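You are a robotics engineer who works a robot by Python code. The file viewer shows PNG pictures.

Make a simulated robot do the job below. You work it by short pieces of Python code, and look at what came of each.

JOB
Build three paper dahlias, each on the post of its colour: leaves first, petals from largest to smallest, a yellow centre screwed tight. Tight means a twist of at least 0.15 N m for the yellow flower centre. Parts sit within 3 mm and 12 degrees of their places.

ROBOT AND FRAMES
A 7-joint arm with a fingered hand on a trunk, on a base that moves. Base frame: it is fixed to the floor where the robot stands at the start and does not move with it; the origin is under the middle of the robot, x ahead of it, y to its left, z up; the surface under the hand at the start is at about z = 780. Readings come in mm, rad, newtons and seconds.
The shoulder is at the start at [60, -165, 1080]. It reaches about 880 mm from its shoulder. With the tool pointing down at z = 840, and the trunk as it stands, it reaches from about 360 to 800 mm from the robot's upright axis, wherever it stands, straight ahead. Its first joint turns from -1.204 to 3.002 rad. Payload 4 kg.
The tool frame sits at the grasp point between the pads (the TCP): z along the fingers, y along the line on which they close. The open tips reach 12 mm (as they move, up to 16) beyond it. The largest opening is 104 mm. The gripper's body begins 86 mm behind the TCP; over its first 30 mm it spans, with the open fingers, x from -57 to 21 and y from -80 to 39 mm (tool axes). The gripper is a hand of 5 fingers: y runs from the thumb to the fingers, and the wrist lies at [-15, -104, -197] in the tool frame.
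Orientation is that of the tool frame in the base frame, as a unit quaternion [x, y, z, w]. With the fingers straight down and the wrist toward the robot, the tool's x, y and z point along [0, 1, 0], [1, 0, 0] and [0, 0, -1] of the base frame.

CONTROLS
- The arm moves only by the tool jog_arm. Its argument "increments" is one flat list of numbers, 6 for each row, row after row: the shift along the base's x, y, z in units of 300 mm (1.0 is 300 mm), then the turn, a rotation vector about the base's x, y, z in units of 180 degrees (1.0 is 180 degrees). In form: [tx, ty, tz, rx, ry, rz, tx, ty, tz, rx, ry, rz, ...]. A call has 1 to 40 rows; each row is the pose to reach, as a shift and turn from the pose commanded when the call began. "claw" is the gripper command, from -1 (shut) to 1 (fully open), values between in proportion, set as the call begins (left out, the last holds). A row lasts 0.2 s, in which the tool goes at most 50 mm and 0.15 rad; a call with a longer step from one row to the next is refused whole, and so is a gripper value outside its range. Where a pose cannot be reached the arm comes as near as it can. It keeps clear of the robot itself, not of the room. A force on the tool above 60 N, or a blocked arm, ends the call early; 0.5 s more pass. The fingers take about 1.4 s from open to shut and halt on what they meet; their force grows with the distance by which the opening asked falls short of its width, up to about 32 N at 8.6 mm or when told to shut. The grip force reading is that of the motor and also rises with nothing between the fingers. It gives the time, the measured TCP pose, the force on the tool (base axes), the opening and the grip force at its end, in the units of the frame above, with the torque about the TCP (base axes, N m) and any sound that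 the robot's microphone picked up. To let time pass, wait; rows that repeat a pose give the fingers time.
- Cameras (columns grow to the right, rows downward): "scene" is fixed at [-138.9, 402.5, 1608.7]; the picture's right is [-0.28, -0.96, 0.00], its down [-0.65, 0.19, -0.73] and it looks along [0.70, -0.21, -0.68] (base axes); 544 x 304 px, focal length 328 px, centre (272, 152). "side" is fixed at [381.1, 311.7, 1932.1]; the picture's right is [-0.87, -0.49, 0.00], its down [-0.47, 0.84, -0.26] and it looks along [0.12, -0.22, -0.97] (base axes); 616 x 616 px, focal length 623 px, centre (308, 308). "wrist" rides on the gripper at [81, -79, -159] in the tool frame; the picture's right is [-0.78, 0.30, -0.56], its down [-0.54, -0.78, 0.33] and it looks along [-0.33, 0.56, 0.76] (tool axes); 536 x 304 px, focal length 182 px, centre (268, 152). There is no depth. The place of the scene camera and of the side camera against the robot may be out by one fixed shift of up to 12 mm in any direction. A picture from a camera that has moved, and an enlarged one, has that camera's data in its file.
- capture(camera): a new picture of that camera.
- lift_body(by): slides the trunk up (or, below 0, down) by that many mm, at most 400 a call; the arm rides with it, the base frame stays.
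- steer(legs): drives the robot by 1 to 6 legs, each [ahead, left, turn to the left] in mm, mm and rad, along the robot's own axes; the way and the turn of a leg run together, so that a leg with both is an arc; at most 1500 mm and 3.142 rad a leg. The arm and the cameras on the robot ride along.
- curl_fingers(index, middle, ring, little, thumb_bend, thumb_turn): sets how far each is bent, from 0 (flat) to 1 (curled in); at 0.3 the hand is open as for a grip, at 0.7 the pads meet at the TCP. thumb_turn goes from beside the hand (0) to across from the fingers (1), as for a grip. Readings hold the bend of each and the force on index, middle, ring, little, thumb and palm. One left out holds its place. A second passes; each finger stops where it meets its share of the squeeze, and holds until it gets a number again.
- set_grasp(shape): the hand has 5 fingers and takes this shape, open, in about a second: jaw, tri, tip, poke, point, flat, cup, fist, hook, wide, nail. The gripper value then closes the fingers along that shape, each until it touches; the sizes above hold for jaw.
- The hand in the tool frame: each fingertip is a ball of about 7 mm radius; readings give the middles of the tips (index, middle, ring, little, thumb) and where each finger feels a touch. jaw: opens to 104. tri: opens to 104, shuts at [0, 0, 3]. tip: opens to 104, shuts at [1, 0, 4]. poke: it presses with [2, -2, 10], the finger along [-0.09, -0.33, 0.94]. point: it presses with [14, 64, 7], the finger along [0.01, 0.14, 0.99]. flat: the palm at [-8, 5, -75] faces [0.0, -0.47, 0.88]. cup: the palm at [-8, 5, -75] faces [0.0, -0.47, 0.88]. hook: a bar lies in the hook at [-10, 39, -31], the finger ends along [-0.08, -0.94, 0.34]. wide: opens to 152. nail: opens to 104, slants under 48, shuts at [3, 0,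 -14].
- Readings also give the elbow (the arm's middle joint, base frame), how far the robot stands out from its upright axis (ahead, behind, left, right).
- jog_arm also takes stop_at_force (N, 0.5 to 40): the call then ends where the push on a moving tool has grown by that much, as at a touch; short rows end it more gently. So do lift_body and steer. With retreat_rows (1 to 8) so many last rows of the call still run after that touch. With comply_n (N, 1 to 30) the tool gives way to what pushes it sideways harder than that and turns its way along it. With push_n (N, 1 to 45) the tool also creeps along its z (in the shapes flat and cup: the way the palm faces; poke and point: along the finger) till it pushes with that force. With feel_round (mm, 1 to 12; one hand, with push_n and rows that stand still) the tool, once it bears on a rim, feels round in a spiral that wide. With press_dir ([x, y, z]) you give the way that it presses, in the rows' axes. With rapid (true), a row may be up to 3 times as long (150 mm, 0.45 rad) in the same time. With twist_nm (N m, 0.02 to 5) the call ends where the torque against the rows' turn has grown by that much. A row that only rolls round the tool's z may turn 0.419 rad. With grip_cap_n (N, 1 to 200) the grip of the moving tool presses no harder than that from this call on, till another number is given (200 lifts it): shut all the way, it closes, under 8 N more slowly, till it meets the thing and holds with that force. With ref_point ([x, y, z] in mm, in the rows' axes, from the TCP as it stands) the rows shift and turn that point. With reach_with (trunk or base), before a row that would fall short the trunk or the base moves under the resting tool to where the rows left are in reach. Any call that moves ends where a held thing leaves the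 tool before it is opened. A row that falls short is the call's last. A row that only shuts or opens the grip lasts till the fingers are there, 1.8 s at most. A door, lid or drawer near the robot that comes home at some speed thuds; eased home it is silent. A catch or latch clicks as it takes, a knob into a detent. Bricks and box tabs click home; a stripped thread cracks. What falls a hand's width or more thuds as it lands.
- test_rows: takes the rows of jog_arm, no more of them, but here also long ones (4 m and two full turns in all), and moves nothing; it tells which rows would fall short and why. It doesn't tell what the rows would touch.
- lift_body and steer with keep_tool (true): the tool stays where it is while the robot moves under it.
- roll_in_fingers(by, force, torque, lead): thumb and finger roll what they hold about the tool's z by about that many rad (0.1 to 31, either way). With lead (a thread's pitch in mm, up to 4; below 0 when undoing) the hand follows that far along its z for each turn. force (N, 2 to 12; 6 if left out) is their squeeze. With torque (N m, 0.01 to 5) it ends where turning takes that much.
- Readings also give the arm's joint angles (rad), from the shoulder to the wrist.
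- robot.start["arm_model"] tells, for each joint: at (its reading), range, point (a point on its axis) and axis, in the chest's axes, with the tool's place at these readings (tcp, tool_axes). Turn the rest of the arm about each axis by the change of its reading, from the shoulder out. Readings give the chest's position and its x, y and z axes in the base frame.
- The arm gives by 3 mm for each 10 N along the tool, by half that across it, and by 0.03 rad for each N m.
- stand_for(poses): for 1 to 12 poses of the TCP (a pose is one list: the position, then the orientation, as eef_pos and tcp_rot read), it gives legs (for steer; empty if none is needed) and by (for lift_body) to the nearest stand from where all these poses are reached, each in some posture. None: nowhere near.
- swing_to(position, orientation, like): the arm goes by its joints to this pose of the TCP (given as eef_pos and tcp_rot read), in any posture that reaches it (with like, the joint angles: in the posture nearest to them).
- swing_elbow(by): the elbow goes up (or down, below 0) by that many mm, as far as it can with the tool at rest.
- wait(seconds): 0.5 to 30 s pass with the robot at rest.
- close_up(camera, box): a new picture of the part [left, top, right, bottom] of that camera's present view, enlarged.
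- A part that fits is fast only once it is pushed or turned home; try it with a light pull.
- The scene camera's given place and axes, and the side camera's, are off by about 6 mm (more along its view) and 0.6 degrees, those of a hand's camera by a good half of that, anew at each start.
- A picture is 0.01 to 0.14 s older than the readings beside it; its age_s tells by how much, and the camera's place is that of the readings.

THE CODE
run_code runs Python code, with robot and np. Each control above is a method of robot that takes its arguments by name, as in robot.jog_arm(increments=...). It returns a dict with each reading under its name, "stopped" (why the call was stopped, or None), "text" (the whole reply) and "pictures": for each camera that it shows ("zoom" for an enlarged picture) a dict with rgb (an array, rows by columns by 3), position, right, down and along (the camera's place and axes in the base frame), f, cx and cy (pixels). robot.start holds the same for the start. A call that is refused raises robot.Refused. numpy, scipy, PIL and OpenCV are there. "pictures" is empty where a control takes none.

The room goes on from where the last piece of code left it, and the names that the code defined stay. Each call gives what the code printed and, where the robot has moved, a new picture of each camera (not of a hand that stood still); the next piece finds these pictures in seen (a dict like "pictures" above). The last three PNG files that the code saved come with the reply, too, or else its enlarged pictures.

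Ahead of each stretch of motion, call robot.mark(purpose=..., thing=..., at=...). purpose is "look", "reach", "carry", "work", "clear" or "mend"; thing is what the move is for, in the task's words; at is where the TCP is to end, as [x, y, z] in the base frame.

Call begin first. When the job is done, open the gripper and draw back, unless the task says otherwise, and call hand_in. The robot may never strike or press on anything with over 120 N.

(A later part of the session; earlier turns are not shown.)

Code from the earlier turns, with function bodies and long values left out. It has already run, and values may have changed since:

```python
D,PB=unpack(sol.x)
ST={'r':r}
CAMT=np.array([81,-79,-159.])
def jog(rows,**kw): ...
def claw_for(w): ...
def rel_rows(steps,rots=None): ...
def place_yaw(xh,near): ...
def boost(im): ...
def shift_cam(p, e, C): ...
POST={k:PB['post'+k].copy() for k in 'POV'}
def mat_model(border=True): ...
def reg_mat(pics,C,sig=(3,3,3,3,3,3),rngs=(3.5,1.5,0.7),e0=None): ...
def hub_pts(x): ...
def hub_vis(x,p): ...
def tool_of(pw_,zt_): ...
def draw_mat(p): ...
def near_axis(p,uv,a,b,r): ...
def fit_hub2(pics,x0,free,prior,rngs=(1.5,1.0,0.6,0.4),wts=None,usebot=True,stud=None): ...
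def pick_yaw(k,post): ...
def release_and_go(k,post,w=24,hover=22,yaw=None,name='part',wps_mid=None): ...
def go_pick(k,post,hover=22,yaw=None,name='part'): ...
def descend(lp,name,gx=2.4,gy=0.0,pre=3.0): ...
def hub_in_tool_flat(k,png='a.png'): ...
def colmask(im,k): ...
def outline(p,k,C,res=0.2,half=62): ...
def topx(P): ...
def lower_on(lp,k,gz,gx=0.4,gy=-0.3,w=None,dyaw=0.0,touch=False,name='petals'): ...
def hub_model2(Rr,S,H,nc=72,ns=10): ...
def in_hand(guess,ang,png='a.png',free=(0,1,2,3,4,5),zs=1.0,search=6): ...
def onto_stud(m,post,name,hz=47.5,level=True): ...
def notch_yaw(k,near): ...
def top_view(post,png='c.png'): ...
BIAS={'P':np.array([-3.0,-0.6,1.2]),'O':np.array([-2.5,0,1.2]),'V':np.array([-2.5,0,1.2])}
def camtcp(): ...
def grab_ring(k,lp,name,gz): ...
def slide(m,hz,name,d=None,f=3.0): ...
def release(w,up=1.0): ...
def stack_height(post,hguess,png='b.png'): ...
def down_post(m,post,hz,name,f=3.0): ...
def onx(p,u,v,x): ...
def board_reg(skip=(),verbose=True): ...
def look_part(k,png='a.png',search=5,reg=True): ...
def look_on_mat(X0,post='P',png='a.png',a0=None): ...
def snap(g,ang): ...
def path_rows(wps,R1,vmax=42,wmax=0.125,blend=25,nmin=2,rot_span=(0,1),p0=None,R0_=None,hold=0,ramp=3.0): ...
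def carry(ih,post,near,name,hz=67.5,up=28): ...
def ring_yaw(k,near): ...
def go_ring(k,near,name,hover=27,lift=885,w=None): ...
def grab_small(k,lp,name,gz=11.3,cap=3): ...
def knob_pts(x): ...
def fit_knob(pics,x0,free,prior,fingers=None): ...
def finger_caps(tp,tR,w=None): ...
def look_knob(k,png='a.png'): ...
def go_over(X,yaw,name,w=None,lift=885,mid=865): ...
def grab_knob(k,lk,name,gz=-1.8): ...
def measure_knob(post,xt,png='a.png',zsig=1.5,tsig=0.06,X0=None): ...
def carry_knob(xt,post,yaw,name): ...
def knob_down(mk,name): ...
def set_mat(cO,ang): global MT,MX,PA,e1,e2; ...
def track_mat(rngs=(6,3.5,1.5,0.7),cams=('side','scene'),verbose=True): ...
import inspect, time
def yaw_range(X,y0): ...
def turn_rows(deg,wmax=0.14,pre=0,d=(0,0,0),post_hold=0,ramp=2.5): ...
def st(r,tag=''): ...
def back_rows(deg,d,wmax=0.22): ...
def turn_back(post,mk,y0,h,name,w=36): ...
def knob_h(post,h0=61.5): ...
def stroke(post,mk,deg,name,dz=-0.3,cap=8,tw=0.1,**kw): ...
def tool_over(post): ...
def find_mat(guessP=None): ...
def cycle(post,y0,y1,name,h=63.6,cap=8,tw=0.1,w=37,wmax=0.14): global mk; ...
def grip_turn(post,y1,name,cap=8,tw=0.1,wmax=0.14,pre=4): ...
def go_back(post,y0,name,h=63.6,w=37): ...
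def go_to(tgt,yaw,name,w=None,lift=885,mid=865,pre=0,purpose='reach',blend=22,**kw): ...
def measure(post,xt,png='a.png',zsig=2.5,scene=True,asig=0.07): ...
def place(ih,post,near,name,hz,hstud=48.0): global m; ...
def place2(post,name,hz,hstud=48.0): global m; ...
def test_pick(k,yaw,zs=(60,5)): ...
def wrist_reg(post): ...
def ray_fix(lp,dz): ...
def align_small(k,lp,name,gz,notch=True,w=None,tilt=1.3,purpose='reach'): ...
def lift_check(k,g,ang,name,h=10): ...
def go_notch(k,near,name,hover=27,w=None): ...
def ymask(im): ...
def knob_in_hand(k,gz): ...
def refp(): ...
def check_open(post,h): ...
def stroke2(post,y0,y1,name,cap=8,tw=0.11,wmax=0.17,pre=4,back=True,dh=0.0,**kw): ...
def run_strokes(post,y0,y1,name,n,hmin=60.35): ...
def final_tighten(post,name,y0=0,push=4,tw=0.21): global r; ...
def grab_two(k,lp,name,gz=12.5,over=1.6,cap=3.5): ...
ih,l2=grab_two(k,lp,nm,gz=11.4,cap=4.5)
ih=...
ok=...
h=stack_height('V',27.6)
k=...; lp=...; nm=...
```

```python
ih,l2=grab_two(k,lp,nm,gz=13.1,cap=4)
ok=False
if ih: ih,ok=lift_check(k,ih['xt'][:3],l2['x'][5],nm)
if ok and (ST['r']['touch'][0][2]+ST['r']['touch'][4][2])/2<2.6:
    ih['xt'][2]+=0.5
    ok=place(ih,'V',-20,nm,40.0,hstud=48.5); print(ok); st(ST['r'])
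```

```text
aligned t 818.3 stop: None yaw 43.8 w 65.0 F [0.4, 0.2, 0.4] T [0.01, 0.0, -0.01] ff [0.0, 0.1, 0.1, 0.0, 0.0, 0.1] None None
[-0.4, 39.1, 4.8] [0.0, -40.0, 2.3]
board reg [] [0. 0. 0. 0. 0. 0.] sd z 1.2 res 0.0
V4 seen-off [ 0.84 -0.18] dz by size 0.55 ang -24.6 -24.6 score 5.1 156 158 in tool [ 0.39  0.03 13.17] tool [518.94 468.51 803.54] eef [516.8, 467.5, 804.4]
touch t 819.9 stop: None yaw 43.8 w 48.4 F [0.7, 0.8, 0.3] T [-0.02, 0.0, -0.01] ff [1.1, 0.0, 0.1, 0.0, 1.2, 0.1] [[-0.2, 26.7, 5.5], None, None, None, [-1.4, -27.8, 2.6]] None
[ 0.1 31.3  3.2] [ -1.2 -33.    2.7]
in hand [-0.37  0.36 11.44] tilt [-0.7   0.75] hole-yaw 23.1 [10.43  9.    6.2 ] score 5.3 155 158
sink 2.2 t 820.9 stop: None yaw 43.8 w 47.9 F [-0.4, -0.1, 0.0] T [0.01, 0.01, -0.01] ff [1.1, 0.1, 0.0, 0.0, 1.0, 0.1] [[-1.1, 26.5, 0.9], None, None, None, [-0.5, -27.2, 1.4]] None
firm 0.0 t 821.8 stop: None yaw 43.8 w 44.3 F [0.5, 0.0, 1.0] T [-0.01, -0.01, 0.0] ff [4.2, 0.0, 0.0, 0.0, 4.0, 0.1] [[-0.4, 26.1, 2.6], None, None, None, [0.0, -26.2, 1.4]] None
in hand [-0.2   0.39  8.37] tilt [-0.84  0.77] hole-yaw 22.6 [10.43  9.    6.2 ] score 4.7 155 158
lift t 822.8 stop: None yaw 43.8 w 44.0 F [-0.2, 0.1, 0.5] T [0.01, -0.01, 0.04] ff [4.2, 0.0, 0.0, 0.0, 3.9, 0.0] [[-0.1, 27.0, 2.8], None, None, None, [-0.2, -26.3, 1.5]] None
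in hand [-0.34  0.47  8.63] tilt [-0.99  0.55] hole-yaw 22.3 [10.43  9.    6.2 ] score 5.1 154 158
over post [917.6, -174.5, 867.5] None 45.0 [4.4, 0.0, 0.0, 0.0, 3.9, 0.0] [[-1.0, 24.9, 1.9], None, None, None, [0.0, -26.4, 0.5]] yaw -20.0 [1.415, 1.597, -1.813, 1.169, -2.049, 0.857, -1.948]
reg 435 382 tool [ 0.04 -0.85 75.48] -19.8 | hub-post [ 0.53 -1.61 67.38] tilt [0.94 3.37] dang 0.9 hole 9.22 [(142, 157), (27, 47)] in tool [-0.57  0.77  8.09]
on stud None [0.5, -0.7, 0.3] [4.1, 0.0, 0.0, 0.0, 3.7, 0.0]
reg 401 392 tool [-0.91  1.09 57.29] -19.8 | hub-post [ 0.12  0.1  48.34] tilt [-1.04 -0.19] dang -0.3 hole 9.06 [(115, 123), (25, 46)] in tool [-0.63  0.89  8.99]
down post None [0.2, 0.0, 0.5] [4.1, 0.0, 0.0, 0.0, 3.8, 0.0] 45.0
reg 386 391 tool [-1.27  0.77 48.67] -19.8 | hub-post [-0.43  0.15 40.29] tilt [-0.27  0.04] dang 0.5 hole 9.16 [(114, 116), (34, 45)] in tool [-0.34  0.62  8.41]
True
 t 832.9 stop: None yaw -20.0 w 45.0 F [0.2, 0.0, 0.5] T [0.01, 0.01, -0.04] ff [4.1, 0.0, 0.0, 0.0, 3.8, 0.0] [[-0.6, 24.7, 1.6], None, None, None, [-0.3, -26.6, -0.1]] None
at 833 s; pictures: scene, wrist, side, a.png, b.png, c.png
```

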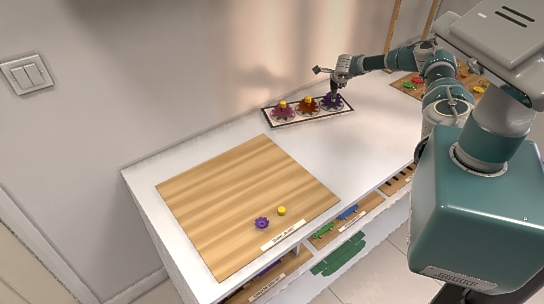

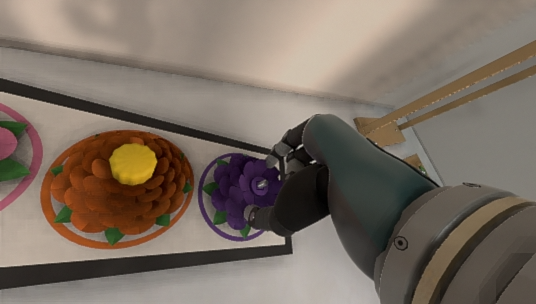

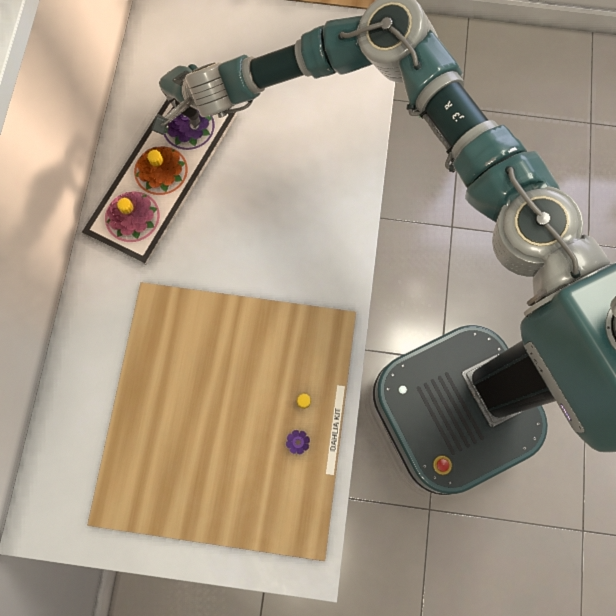

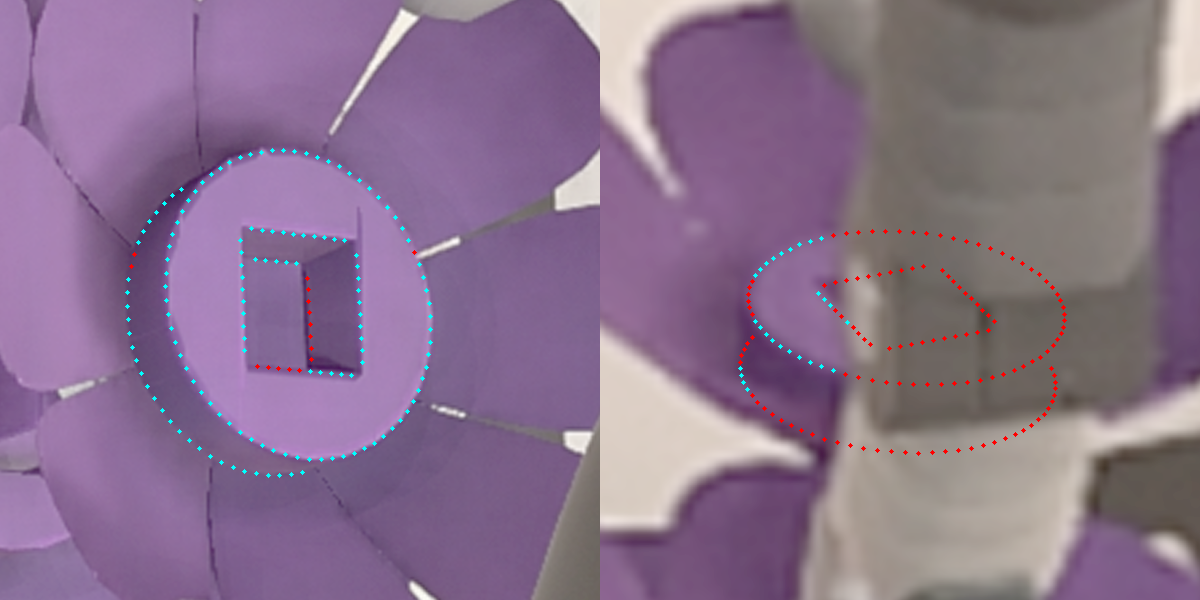

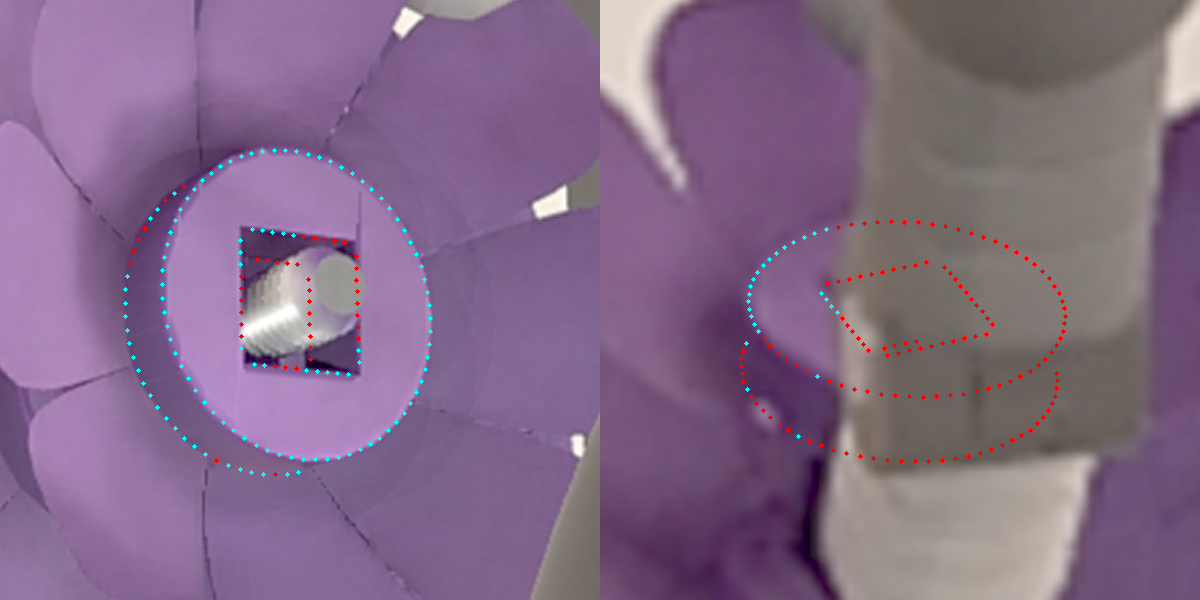

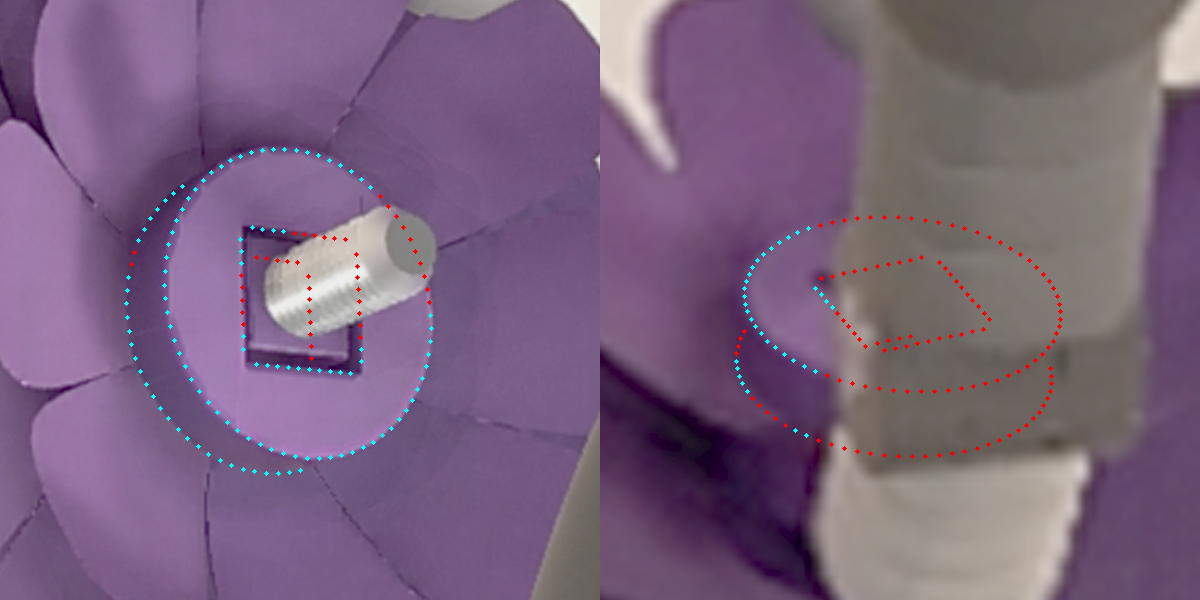

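```python
release(60,up=1.0); h=stack_height('V',34.6)
if abs(h-35)<1.9:
    k='V5'; nm='smallest purple petals'
    r=go_notch(k,21,nm)
    if r:
        lp=look_part(k); track_mat(); top_view('V')
```

```text
open 57.9 [0.5, -0.1, 0.7] None [0.0, 0.0, 0.0, 0.0, 0.0, 0.0] [0.3, 36.1, 4.1] [-0.3, -36.9, 4.0]
stack top [ 0.41 -0.31 35.01] 82 90
at [411.9, 272.0, 826.7] None yaw 21.0 w 61.3 [1.272, 0.63, -1.803, 2.124, -2.532, 1.742, -0.965]
board reg [] [0. 0. 0. 0. 0. 0.] sd z 1.2 res 0.0
V5 seen-off [-0.39  0.84] dz by size 1.87 ang 21.1 20.8 score 5.7 152 157 in tool [-0.62 -0.52 36.67] tool [412.34 274.47 827.04] eef [411.9, 272.0, 826.7]
mat 712 1016 angle 2.39 shift from start: P [23.92  6.38] O [2.74 3.43] V [-18.38   0.54]
at 839 s; pictures: scene, wrist, side, b.png, a.png, c.png
```

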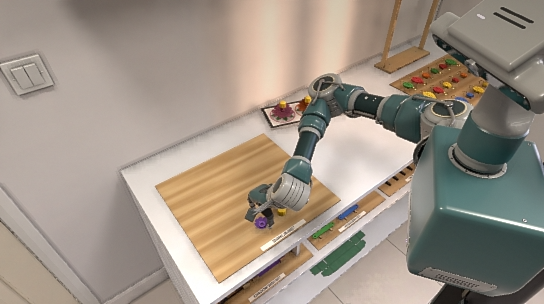

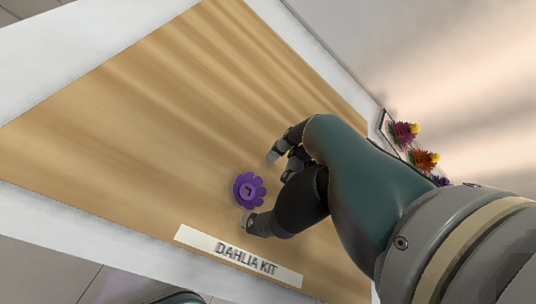

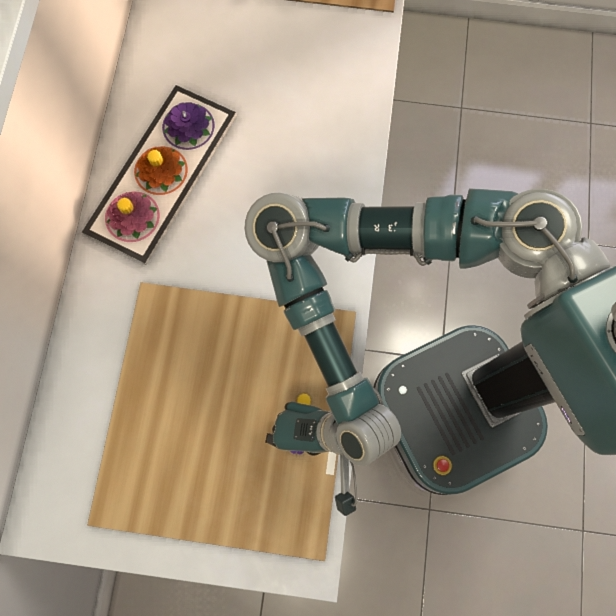

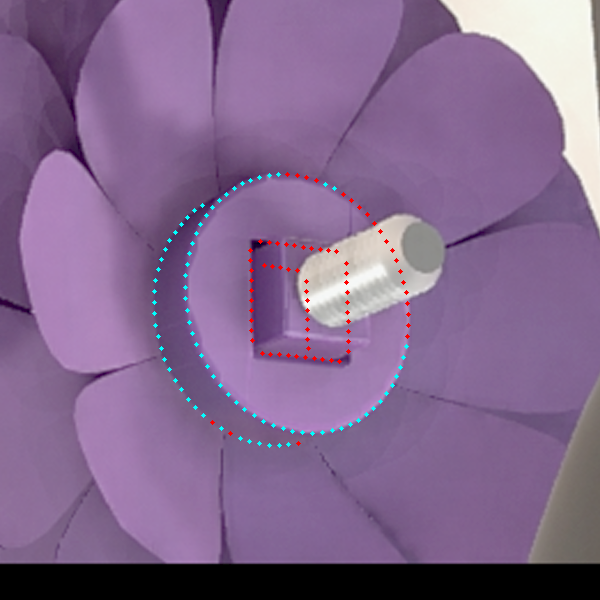

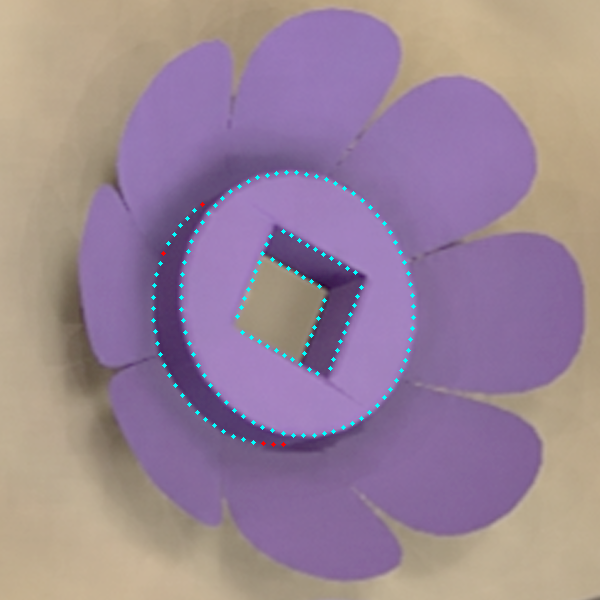

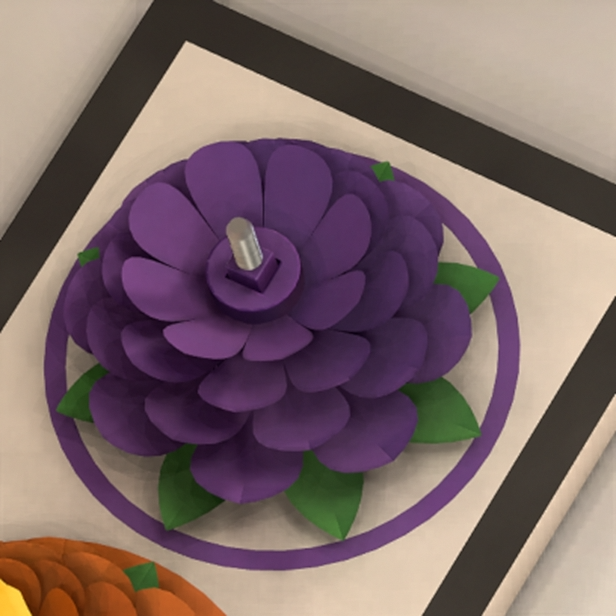

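```python
look_part0=look_part
src=inspect.getsource(look_part0).replace("def look_part(","def look_part_s(").replace("    tp,tR=tool_of(pc,camtool(zh)); xt=(x[:3]-tp)@tR","    v=x[:3]-pc['position']; x[:3]+=v/v[2]*0.7*(x2[2]-x[2]-1.1)\n    tp,tR=tool_of(pc,camtool(zh)); xt=(x[:3]-tp)@tR")
exec(src); look_part=look_part_s
lp=look_part(k,png=None)
ih,l2=grab_two(k,lp,nm,gz=13.0,cap=3.5)
ok=False
if ih: ih,ok=lift_check(k,ih['xt'][:3],l2['x'][5],nm)
print(ok)
```

```text
board reg [] [0. 0. 0. 0. 0. 0.] sd z 1.2 res 0.0
V5 seen-off [-0.67  0.96] dz by size 1.33 ang 21.1 20.8 score 5.7 152 157 in tool [-0.4  -0.73 36.13] tool [412.34 274.47 827.04] eef [411.9, 272.0, 826.7]
aligned t 840.9 stop: None yaw 21.4 w 51.9 F [0.9, -0.5, -0.8] T [0.02, -0.02, -0.04] ff [0.0, 0.0, 0.1, 0.0, 0.1, 0.0] None None
[0.1, 32.7, 4.5] [-0.6, -34.7, 3.1]
board reg [] [0. 0. 0. 0. 0. 0.] sd z 1.2 res 0.0
V5 seen-off [-0.47 -0.09] dz by size 1.09 ang 21.0 20.8 score 5.2 152 156 in tool [ 0.61  0.09 12.26] tool [411.99 272.2  802.61] eef [412.5, 271.2, 801.8]
board reg [] [0. 0. 0. 0. 0. 0.] sd z 1.2 res 0.0
V5 seen-off [-0.36  0.03] dz by size 1.12 ang 21.0 20.8 score 5.2 153 156 in tool [ 0.59 -0.18 12.58] tool [412.33 272.43 802.99] eef [412.8, 271.4, 802.2]
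touch t 843.1 stop: None yaw 21.4 w 38.8 F [-0.1, -0.5, 0.2] T [-0.04, -0.05, -0.03] ff [1.4, 0.0, 0.0, 0.1, 1.4, 0.1] [[0.1, 21.5, 3.7], None, None, None, [0.0, -20.7, 3.1]] None
[-0.5 25.8  4. ] [  0.2 -27.6   3.3]
in hand [-0.21  0.91 11.28] tilt [-0.91  0.87] hole-yaw -0.3 [10.43  9.    6.2 ] score 5.2 153 157
sink 1.6 t 843.9 stop: None yaw 21.4 w 38.7 F [-0.1, 0.1, 0.5] T [-0.01, 0.02, 0.02] ff [1.6, 0.1, 0.1, 0.1, 1.4, 0.0] [[0.4, 21.0, 3.5], None, None, None, [0.2, -21.3, 3.0]] None
firm 1.6 t 844.7 stop: None yaw 21.3 w 39.6 F [-0.1, 0.5, 1.5] T [0.0, 0.0, -0.01] ff [2.8, 0.0, 0.0, 0.0, 3.3, 0.1] [[1.5, 21.0, 1.8], None, None, None, [0.1, -20.4, 0.7]] None
in hand [0.04 0.76 8.44] tilt [-0.73  0.34] hole-yaw 0.5 [10.43  9.    6.2 ] score 5.0 154 157
lift t 845.5 stop: None yaw 21.3 w 39.7 F [-0.9, 0.4, -0.5] T [0.03, 0.0, 0.02] ff [3.6, 0.0, 0.0, 0.1, 3.3, 0.0] [[0.9, 21.1, 3.4], None, None, None, [0.9, -20.5, 2.8]] None
in hand [0.09 0.83 8.96] tilt [-0.6   0.33] hole-yaw 0.5 [10.43  9.    6.2 ] score 5.4 148 156
True
at 846 s; pictures: scene, wrist, side, b.png, c.png, a.png
```

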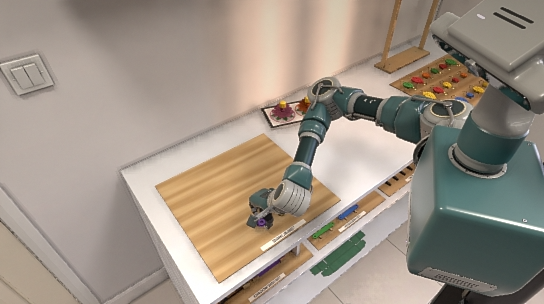

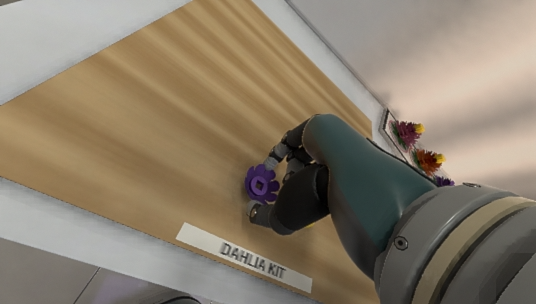

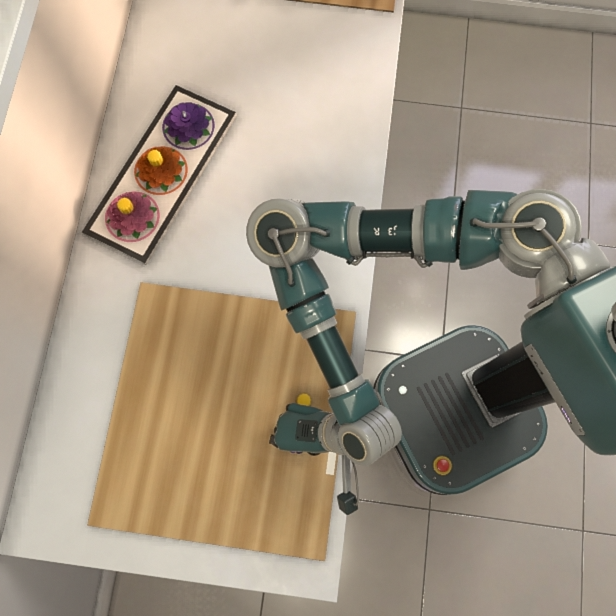

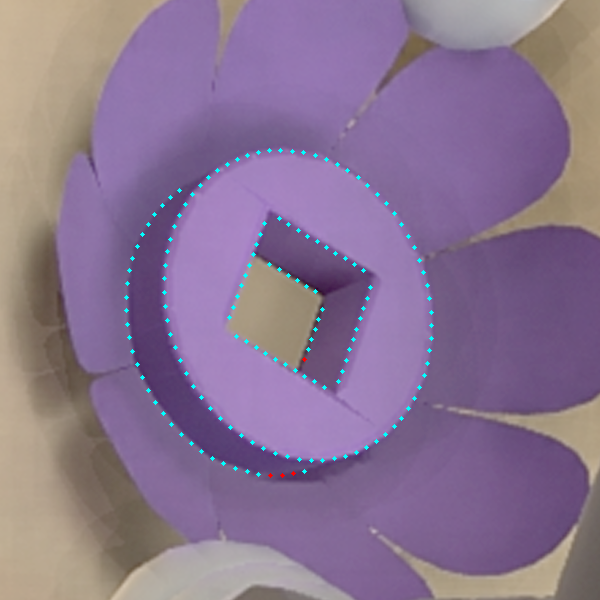

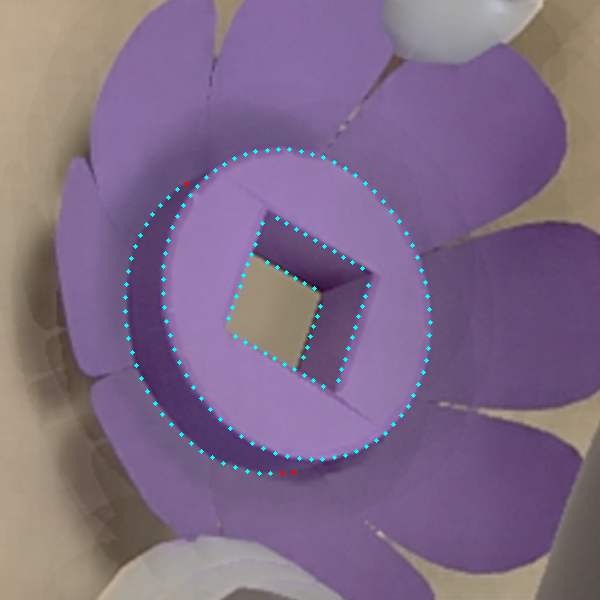

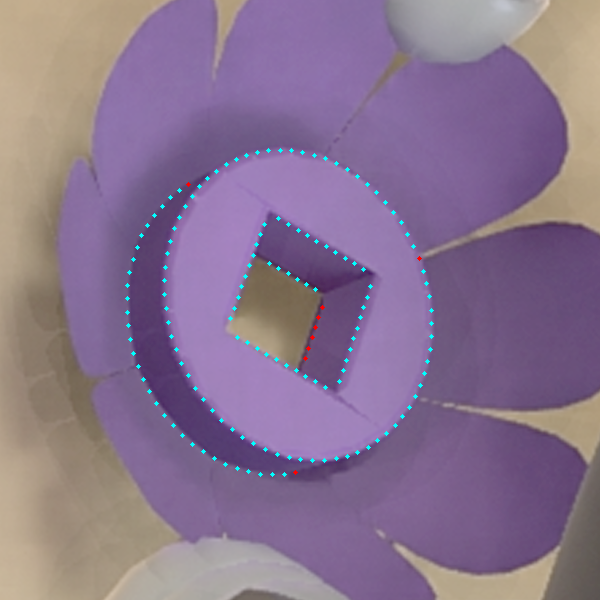

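```python
look_part=look_part0
ih['xt'][2]+=0.5
ok=place(ih,'V',2,nm,45.3,hstud=49.5); print(ok); st(ST['r'])
```

```text
over post [915.3, -173.7, 868.5] None 37.4 [3.4, 0.0, 0.0, 0.1, 3.1, 0.1] [[-0.2, 22.9, 3.5], None, None, None, [-0.3, -20.3, 2.1]] yaw 1.9 [1.333, 1.662, -1.761, 1.168, -1.798, 0.616, -2.471]
reg 419 381 tool [-2.62  0.09 76.39] 2.0 | hub-post [-0.69 -0.07 66.08] tilt [-1.26  2.72] dang -1.2 hole 9.12 [(148, 158), (70, 108)] in tool [-0.23  1.91 10.31]
on stud None [0.0, -0.3, -0.4] [3.6, 0.0, 0.1, 0.1, 3.4, 0.0]
reg 389 394 tool [-0.96  0.25 58.69] 3.2 | hub-post [ 0.11  0.06 49.15] tilt [-0.52 -0.78] dang -2.1 hole 9.08 [(117, 121), (34, 83)] in tool [-0.45  0.69  9.57]
down post None [-0.8, -0.5, 0.0] [3.5, 0.1, 0.1, 0.1, 3.6, 0.1] 36.3
reg 379 386 tool [-1.59  0.79 55.28] 3.2 | hub-post [-0.9   0.88 46.4 ] tilt [ 0.25 -0.2 ] dang -1.9 hole 8.95 [(119, 129), (33, 82)] in tool [-0.14  0.35  8.9 ]
True
 t 854.6 stop: None yaw 3.1 w 36.3 F [-0.8, -0.5, 0.0] T [0.01, -0.03, -0.01] ff [3.5, 0.1, 0.1, 0.1, 3.6, 0.1] [[0.1, 21.0, 3.0], None, None, None, [-0.3, -21.2, 3.5]] None
at 855 s; pictures: scene, wrist, side, a.png, b.png, c.png
```

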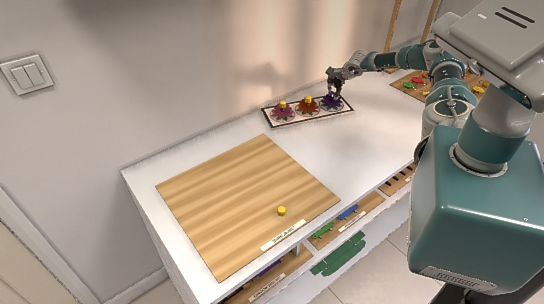

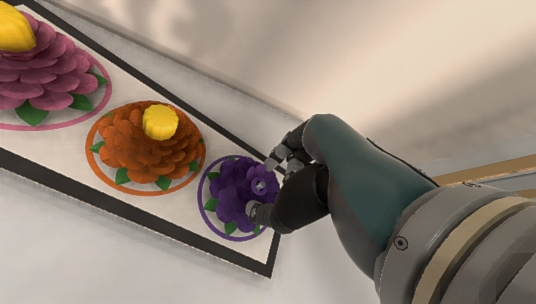

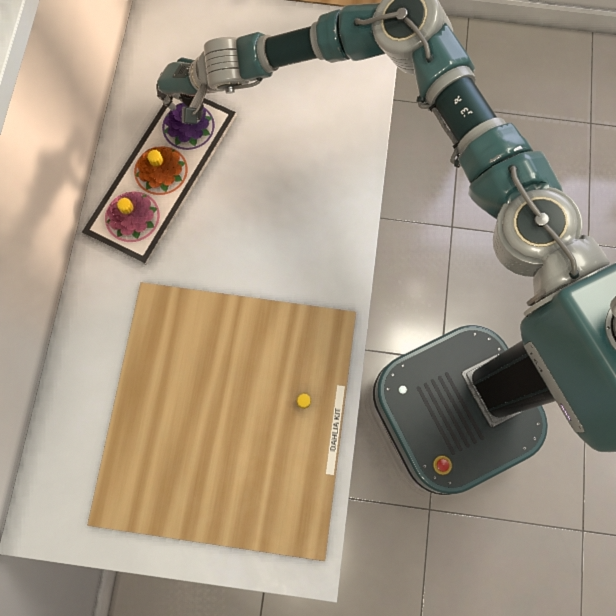

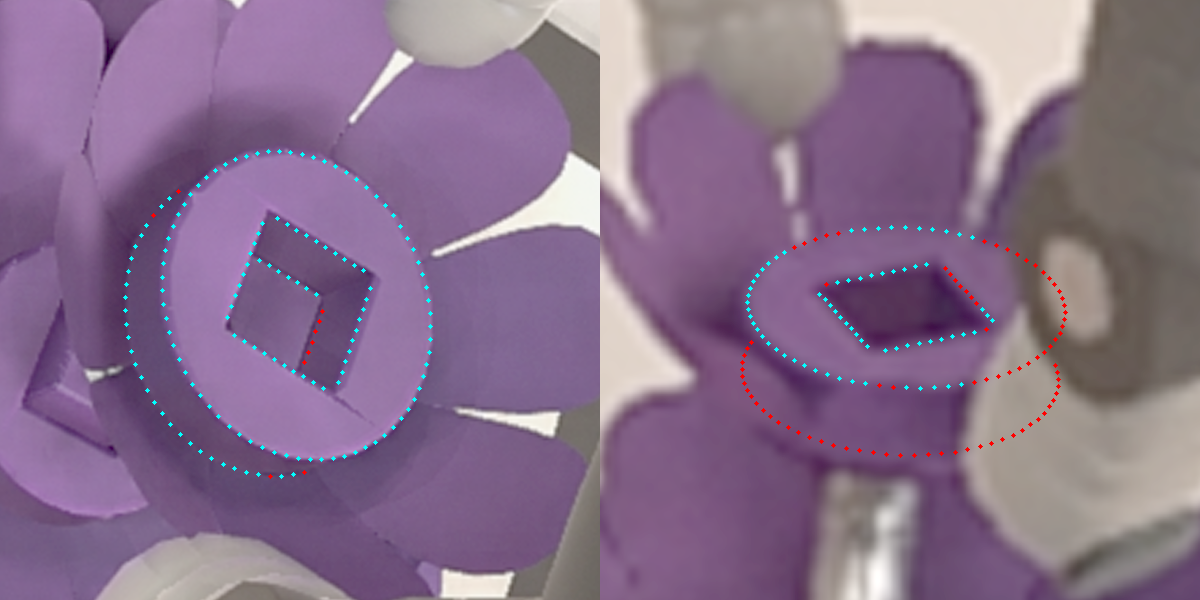

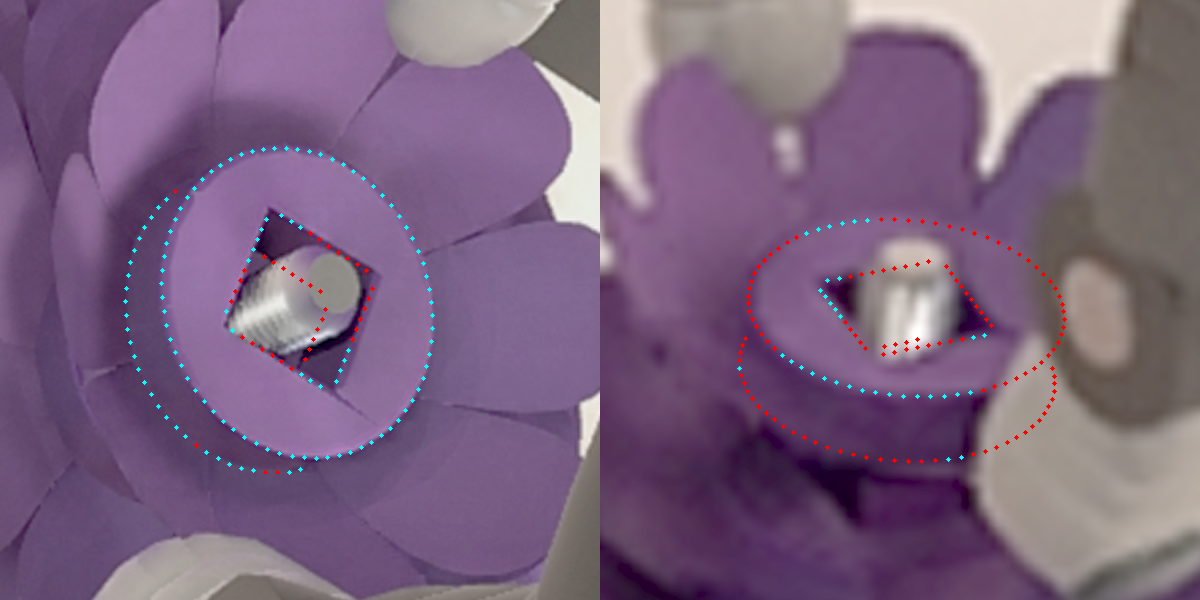

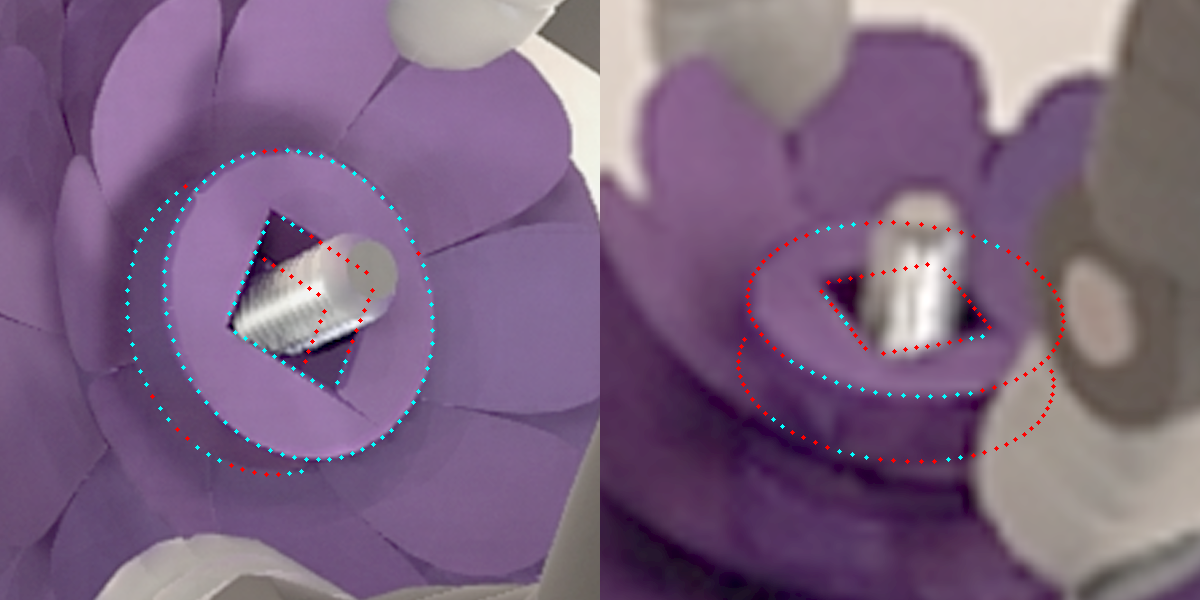

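```python
release(50,up=0.8); h=stack_height('V',41.6)
if abs(h-42)<1.7:
    k='Y2'; nm='yellow centre of the purple dahlia'
    r=go_to(PB[k]+[0,0,27],10,nm)
    if r:
        r=robot.set_grasp(shape='tri'); ST['r']=r
        lk=look_knob(k); top_view('V'); track_mat()
        yaw_range(POST['V']+[0,0,63],0)
```

```text
open 50.1 [-0.7, 0.3, 0.5] None [0.0, 0.0, 0.0, 0.0, 0.0, 0.0] [0.4, 32.4, 3.9] [0.4, -32.8, 2.7]
stack top [ 0.18  0.31 41.47] 108 113
at [438.9, 207.1, 825.7] None yaw 10 w 50.2 [1.353, 0.757, -1.936, 2.25, -2.471, 1.77, -0.744]
board reg [] [0. 0. 0. 0. 0. 0.] sd z 1.2 res 0.0
Y2 seen-off [-1.07 -1.08] [(72, 72)] in tool [-3.97 -1.78 24.1 ]
mat 771 1122 angle 2.38 shift from start: P [23.94  6.36] O [2.77 3.42] V [-18.36   0.52]
1 start 0 would fall short: row 4, 5, 6, 7, 8, 9, 10, 11, 12, 13, 14, 15, 16, 17, 18, 19, 20, 21, 22, 23, 24, 25, 26, 27, 28, 29, 30, 31, 32 (row 4: joint 7 at its end (1 is at the shoulder); short by 0.0 mm and 0.087 rad; no clear posture reaches the last pose from here; it does with the base 141.0 mm ahead and -141.0 to the left; with reach_with the robot looks for a place from which the rows are in reach)
fingertips at the last pose, as now bent (base frame): [[864.0, -188.0, 852.0], [864.0, -171.0, 851.0], [926.0, -148.0, 910.0], [927.0, -137.0, 917.0], [981.0, -169.0, 853.0]]
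-1 start 0 would fall short: row 17, 18, 19, 20, 21, 22, 23, 24, 25, 26, 27, 28, 29 (row 17: the arm is stretched; short by 2.0 mm and 0.122 rad; no clear posture reaches the last pose from here; it does with the base 141.0 mm ahead and -141.0 to the left; with reach_with the robot looks for a place from which the rows are in reach)
fingertips at the last pose, as now bent (base frame): [[866.0, -194.0, 852.0], [864.0, -177.0, 851.0], [923.0, -148.0, 910.0], [923.0, -137.0, 917.0], [980.0, -163.0, 853.0]]
at 862 s; pictures: scene, wrist, side, b.png, a.png, c.png
```

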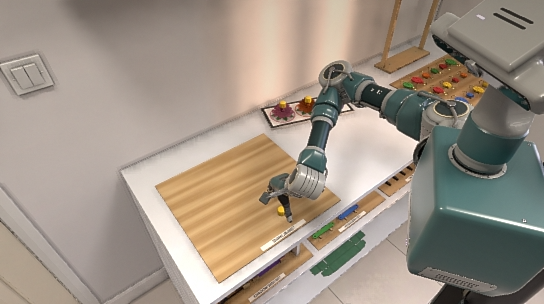

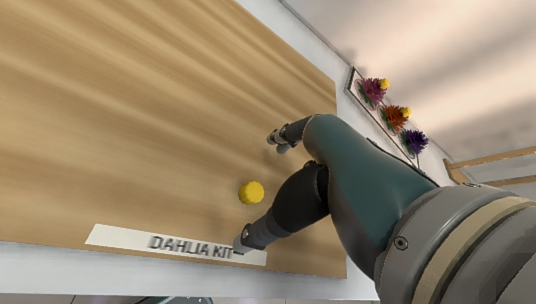

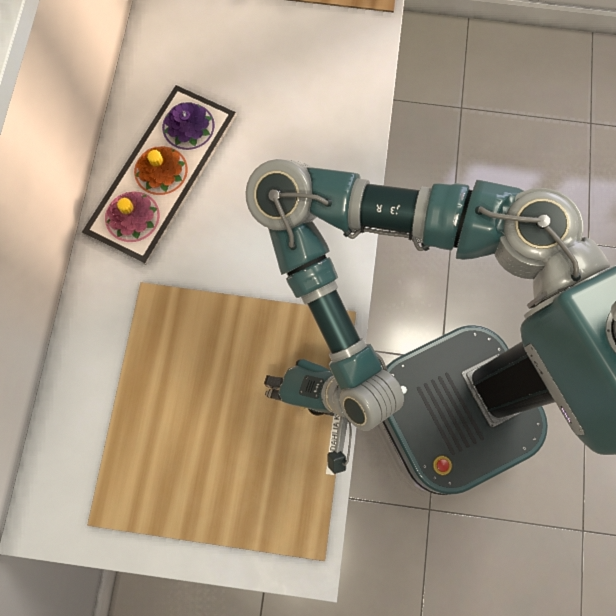

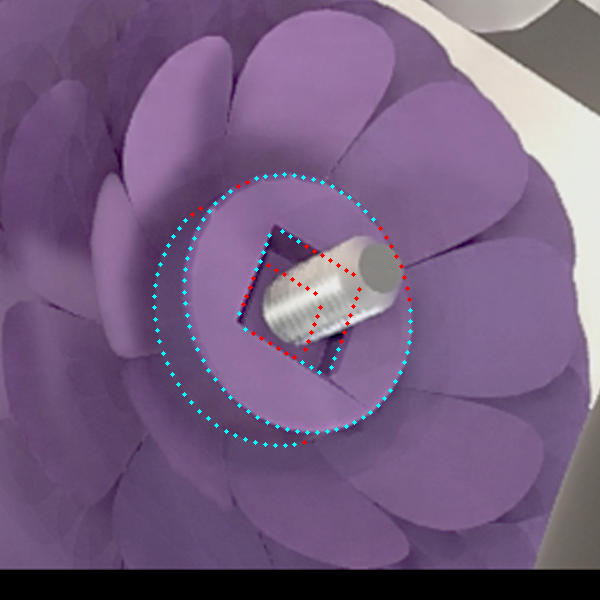

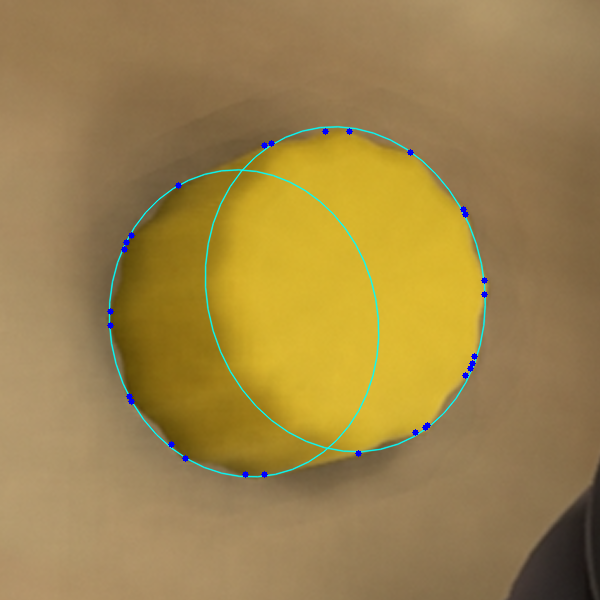

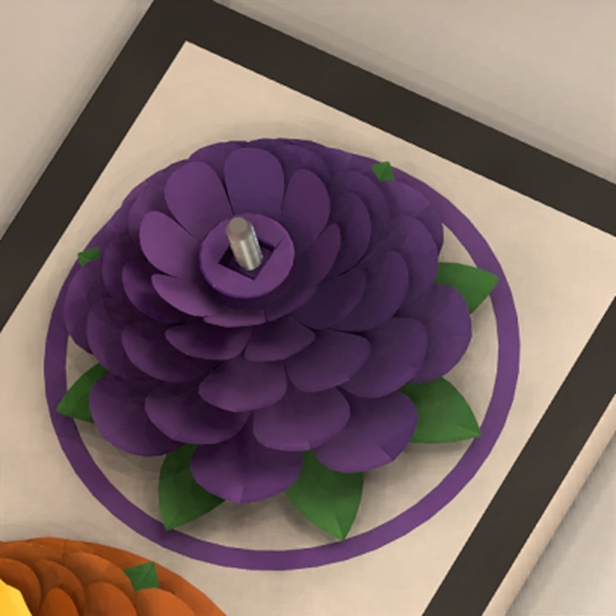

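```python
lower_on(lk,k,-0.6,w=38,name=nm,gx=-0.3,gy=1.0)
r=jog(rel_rows([[0,0,0]]*4),claw=-1,grip_cap_n=6); st(r,'shut')
xk,tl=knob_in_hand(k,0.0)
if np.linalg.norm(xk[:2])<3.5 and tl<6 and min(r['finger forces'][0],r['finger forces'][1],r['finger forces'][4])>0.4:
    BIAS['V']=np.array([-2.6,-1.0,1.2])
    r=carry_knob(xk,'V',9,nm)
    if r: mk=measure_knob('V',xk,png='b.png')
```

```text
down [437.7, 201.3, 802.2] [-0.1, 1.0, -0.1] [0.0, 0.0, 0.1, 0.0, 0.1, 0.0] None None [7.9, 25.4, 4.0] [-0.1, -26.1, 2.0]
shut t 866.0 stop: None yaw 9.8 w 18.9 F [-0.6, 0.9, 0.4] T [-0.01, 0.0, 0.02] ff [2.7, 1.3, 0.0, 0.0, 3.7, 0.0] [[7.1, 11.3, 2.5], [-5.3, 10.2, 3.2], None, None, [1.3, -14.6, 3.4]] None
board reg [] [0. 0. 0. 0. 0. 0.] sd z 1.2 res 0.0
knob in tool [0.81 0.86 1.33] [-0.42  0.35] [(40, 40)]
over post [919.0, -173.5, 869.9] None 18.5 [3.7, 1.3, 0.0, 0.0, 5.1, 0.0] [[7.0, 11.8, 2.7], [-5.9, 8.8, 3.6], None, None, [1.7, -13.2, 2.8]] [1.351, 1.66, -1.77, 1.114, -1.599, 0.579, -2.765]
reg 391 [ 0.09  0.   -0.46] tool [ 0.55 -0.53 78.38] knob top [-0.41  2.31 78.79] bottom [ 1.04  1.54 61.56] tilt [-2.56 -4.79] [(37, 37), (31, 41)] in tool [ 2.96 -0.49 -0.38]
at 872 s; pictures: scene, wrist, side, a.png, b.png
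```

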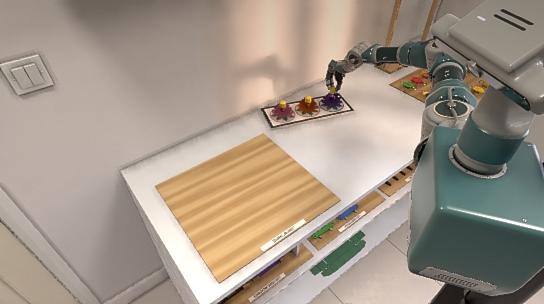

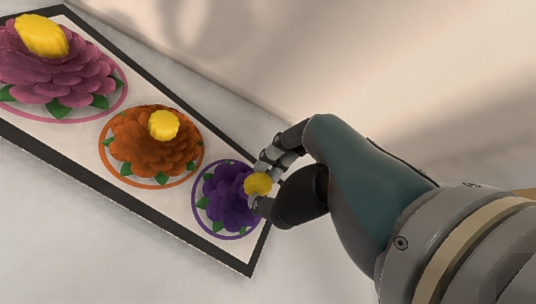

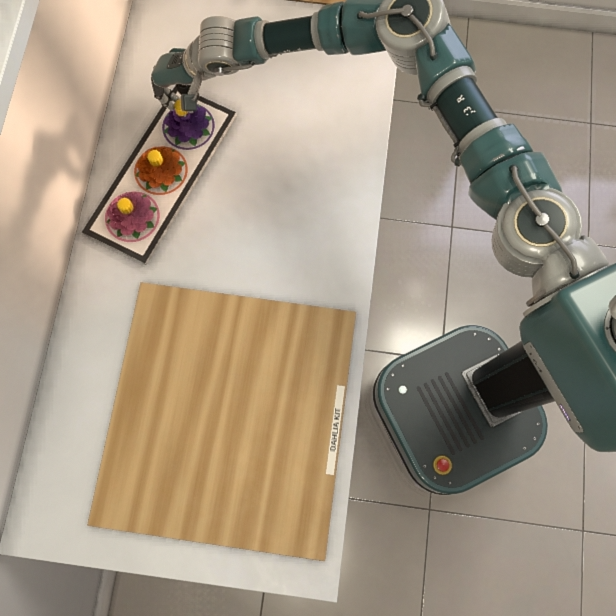

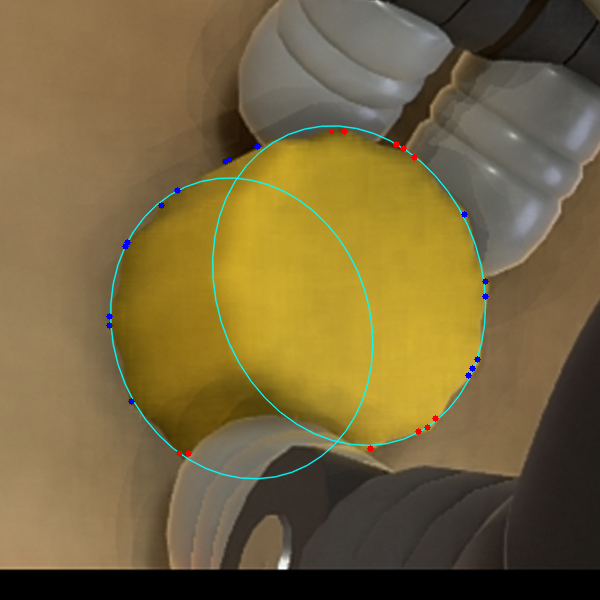

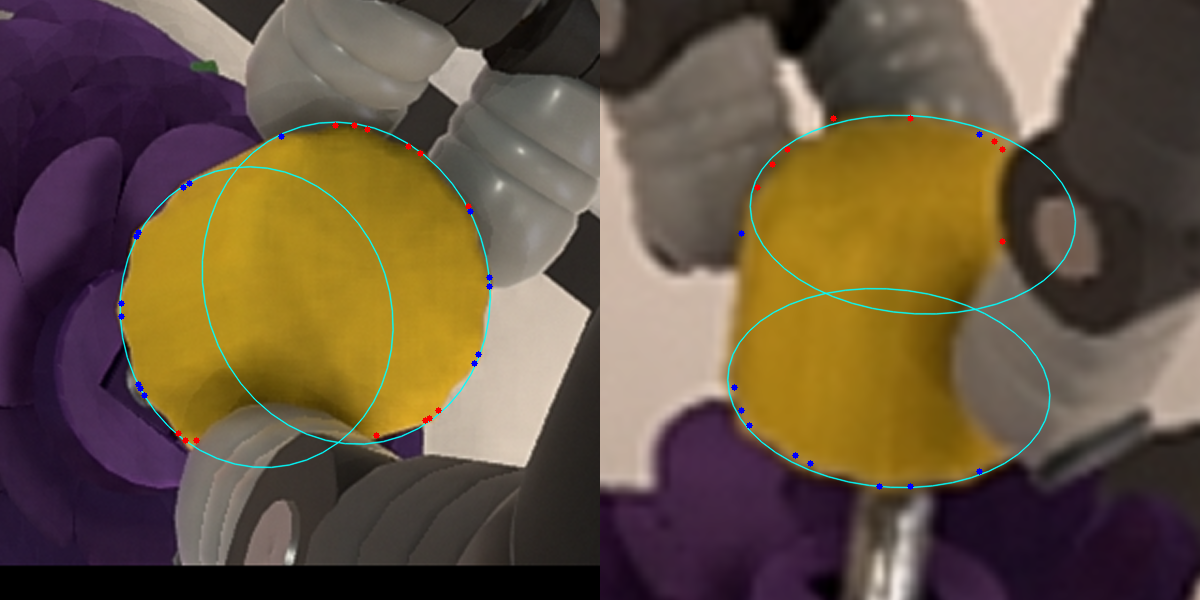

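```python
d=np.array([-0.6,-1.4,-(mk['bot'][2]-55.5)])
robot.mark(purpose='carry',thing=nm,at=[float(v) for v in mk['tp']+d])
r=jog(rel_rows([d*[.7,.7,.25],d*[1,1,.7],d]),stop_at_force=2.5)
mk=measure_knob('V',mk['xt'],png='a.png')
off=0.65*mk['bot'][:2]+0.35*mk['off'][:2]-np.array([-0.25,0.05]); print(off)
if np.linalg.norm(off)<2:
    mk2=dict(mk); mk2['bot']=np.r_[0.7*off,mk['bot'][2]]; mk2['off']=np.r_[0.7*off,mk['off'][2]]
    r=knob_down(mk2,nm); mk=measure_knob('V',mk['xt'],png='b.png'); print(knob_h('V',64)); st(r)
```

```text
reg 386 [ 0.47 -0.17 -0.42] tool [-1.75 -2.36 73.2 ] knob top [-2.34  0.69 73.6 ] bottom [-1.48 -0.45 56.36] tilt [-3.76 -2.85] [(34, 37), (30, 41)] in tool [ 3.1  -0.1  -0.37]
[-1.53 -0.1 ]
knob down None [-0.7, -0.8, -0.1] [3.8, 1.8, 0.1, 0.1, 5.5, 0.0] None
reg 372 [ 1.23 -0.35 -0.69] tool [ 0.21 -1.95 62.92] knob top [-0.35  0.71 63.43] bottom [ 0.26 -0.46 46.18] tilt [-3.88 -2.02] [(36, 39), (30, 42)] in tool [ 2.72 -0.13 -0.47]
[63.9 45.7]
 t 875.2 stop: None yaw 9.0 w 18.7 F [-0.7, -0.8, -0.1] T [0.02, 0.0, 0.0] ff [3.8, 1.8, 0.1, 0.1, 5.5, 0.0] [[6.4, 10.7, 3.5], [-6.4, 9.5, 4.1], None, None, [1.3, -13.7, 3.3]] None
at 875 s; pictures: scene, wrist, side, a.png, b.png
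```

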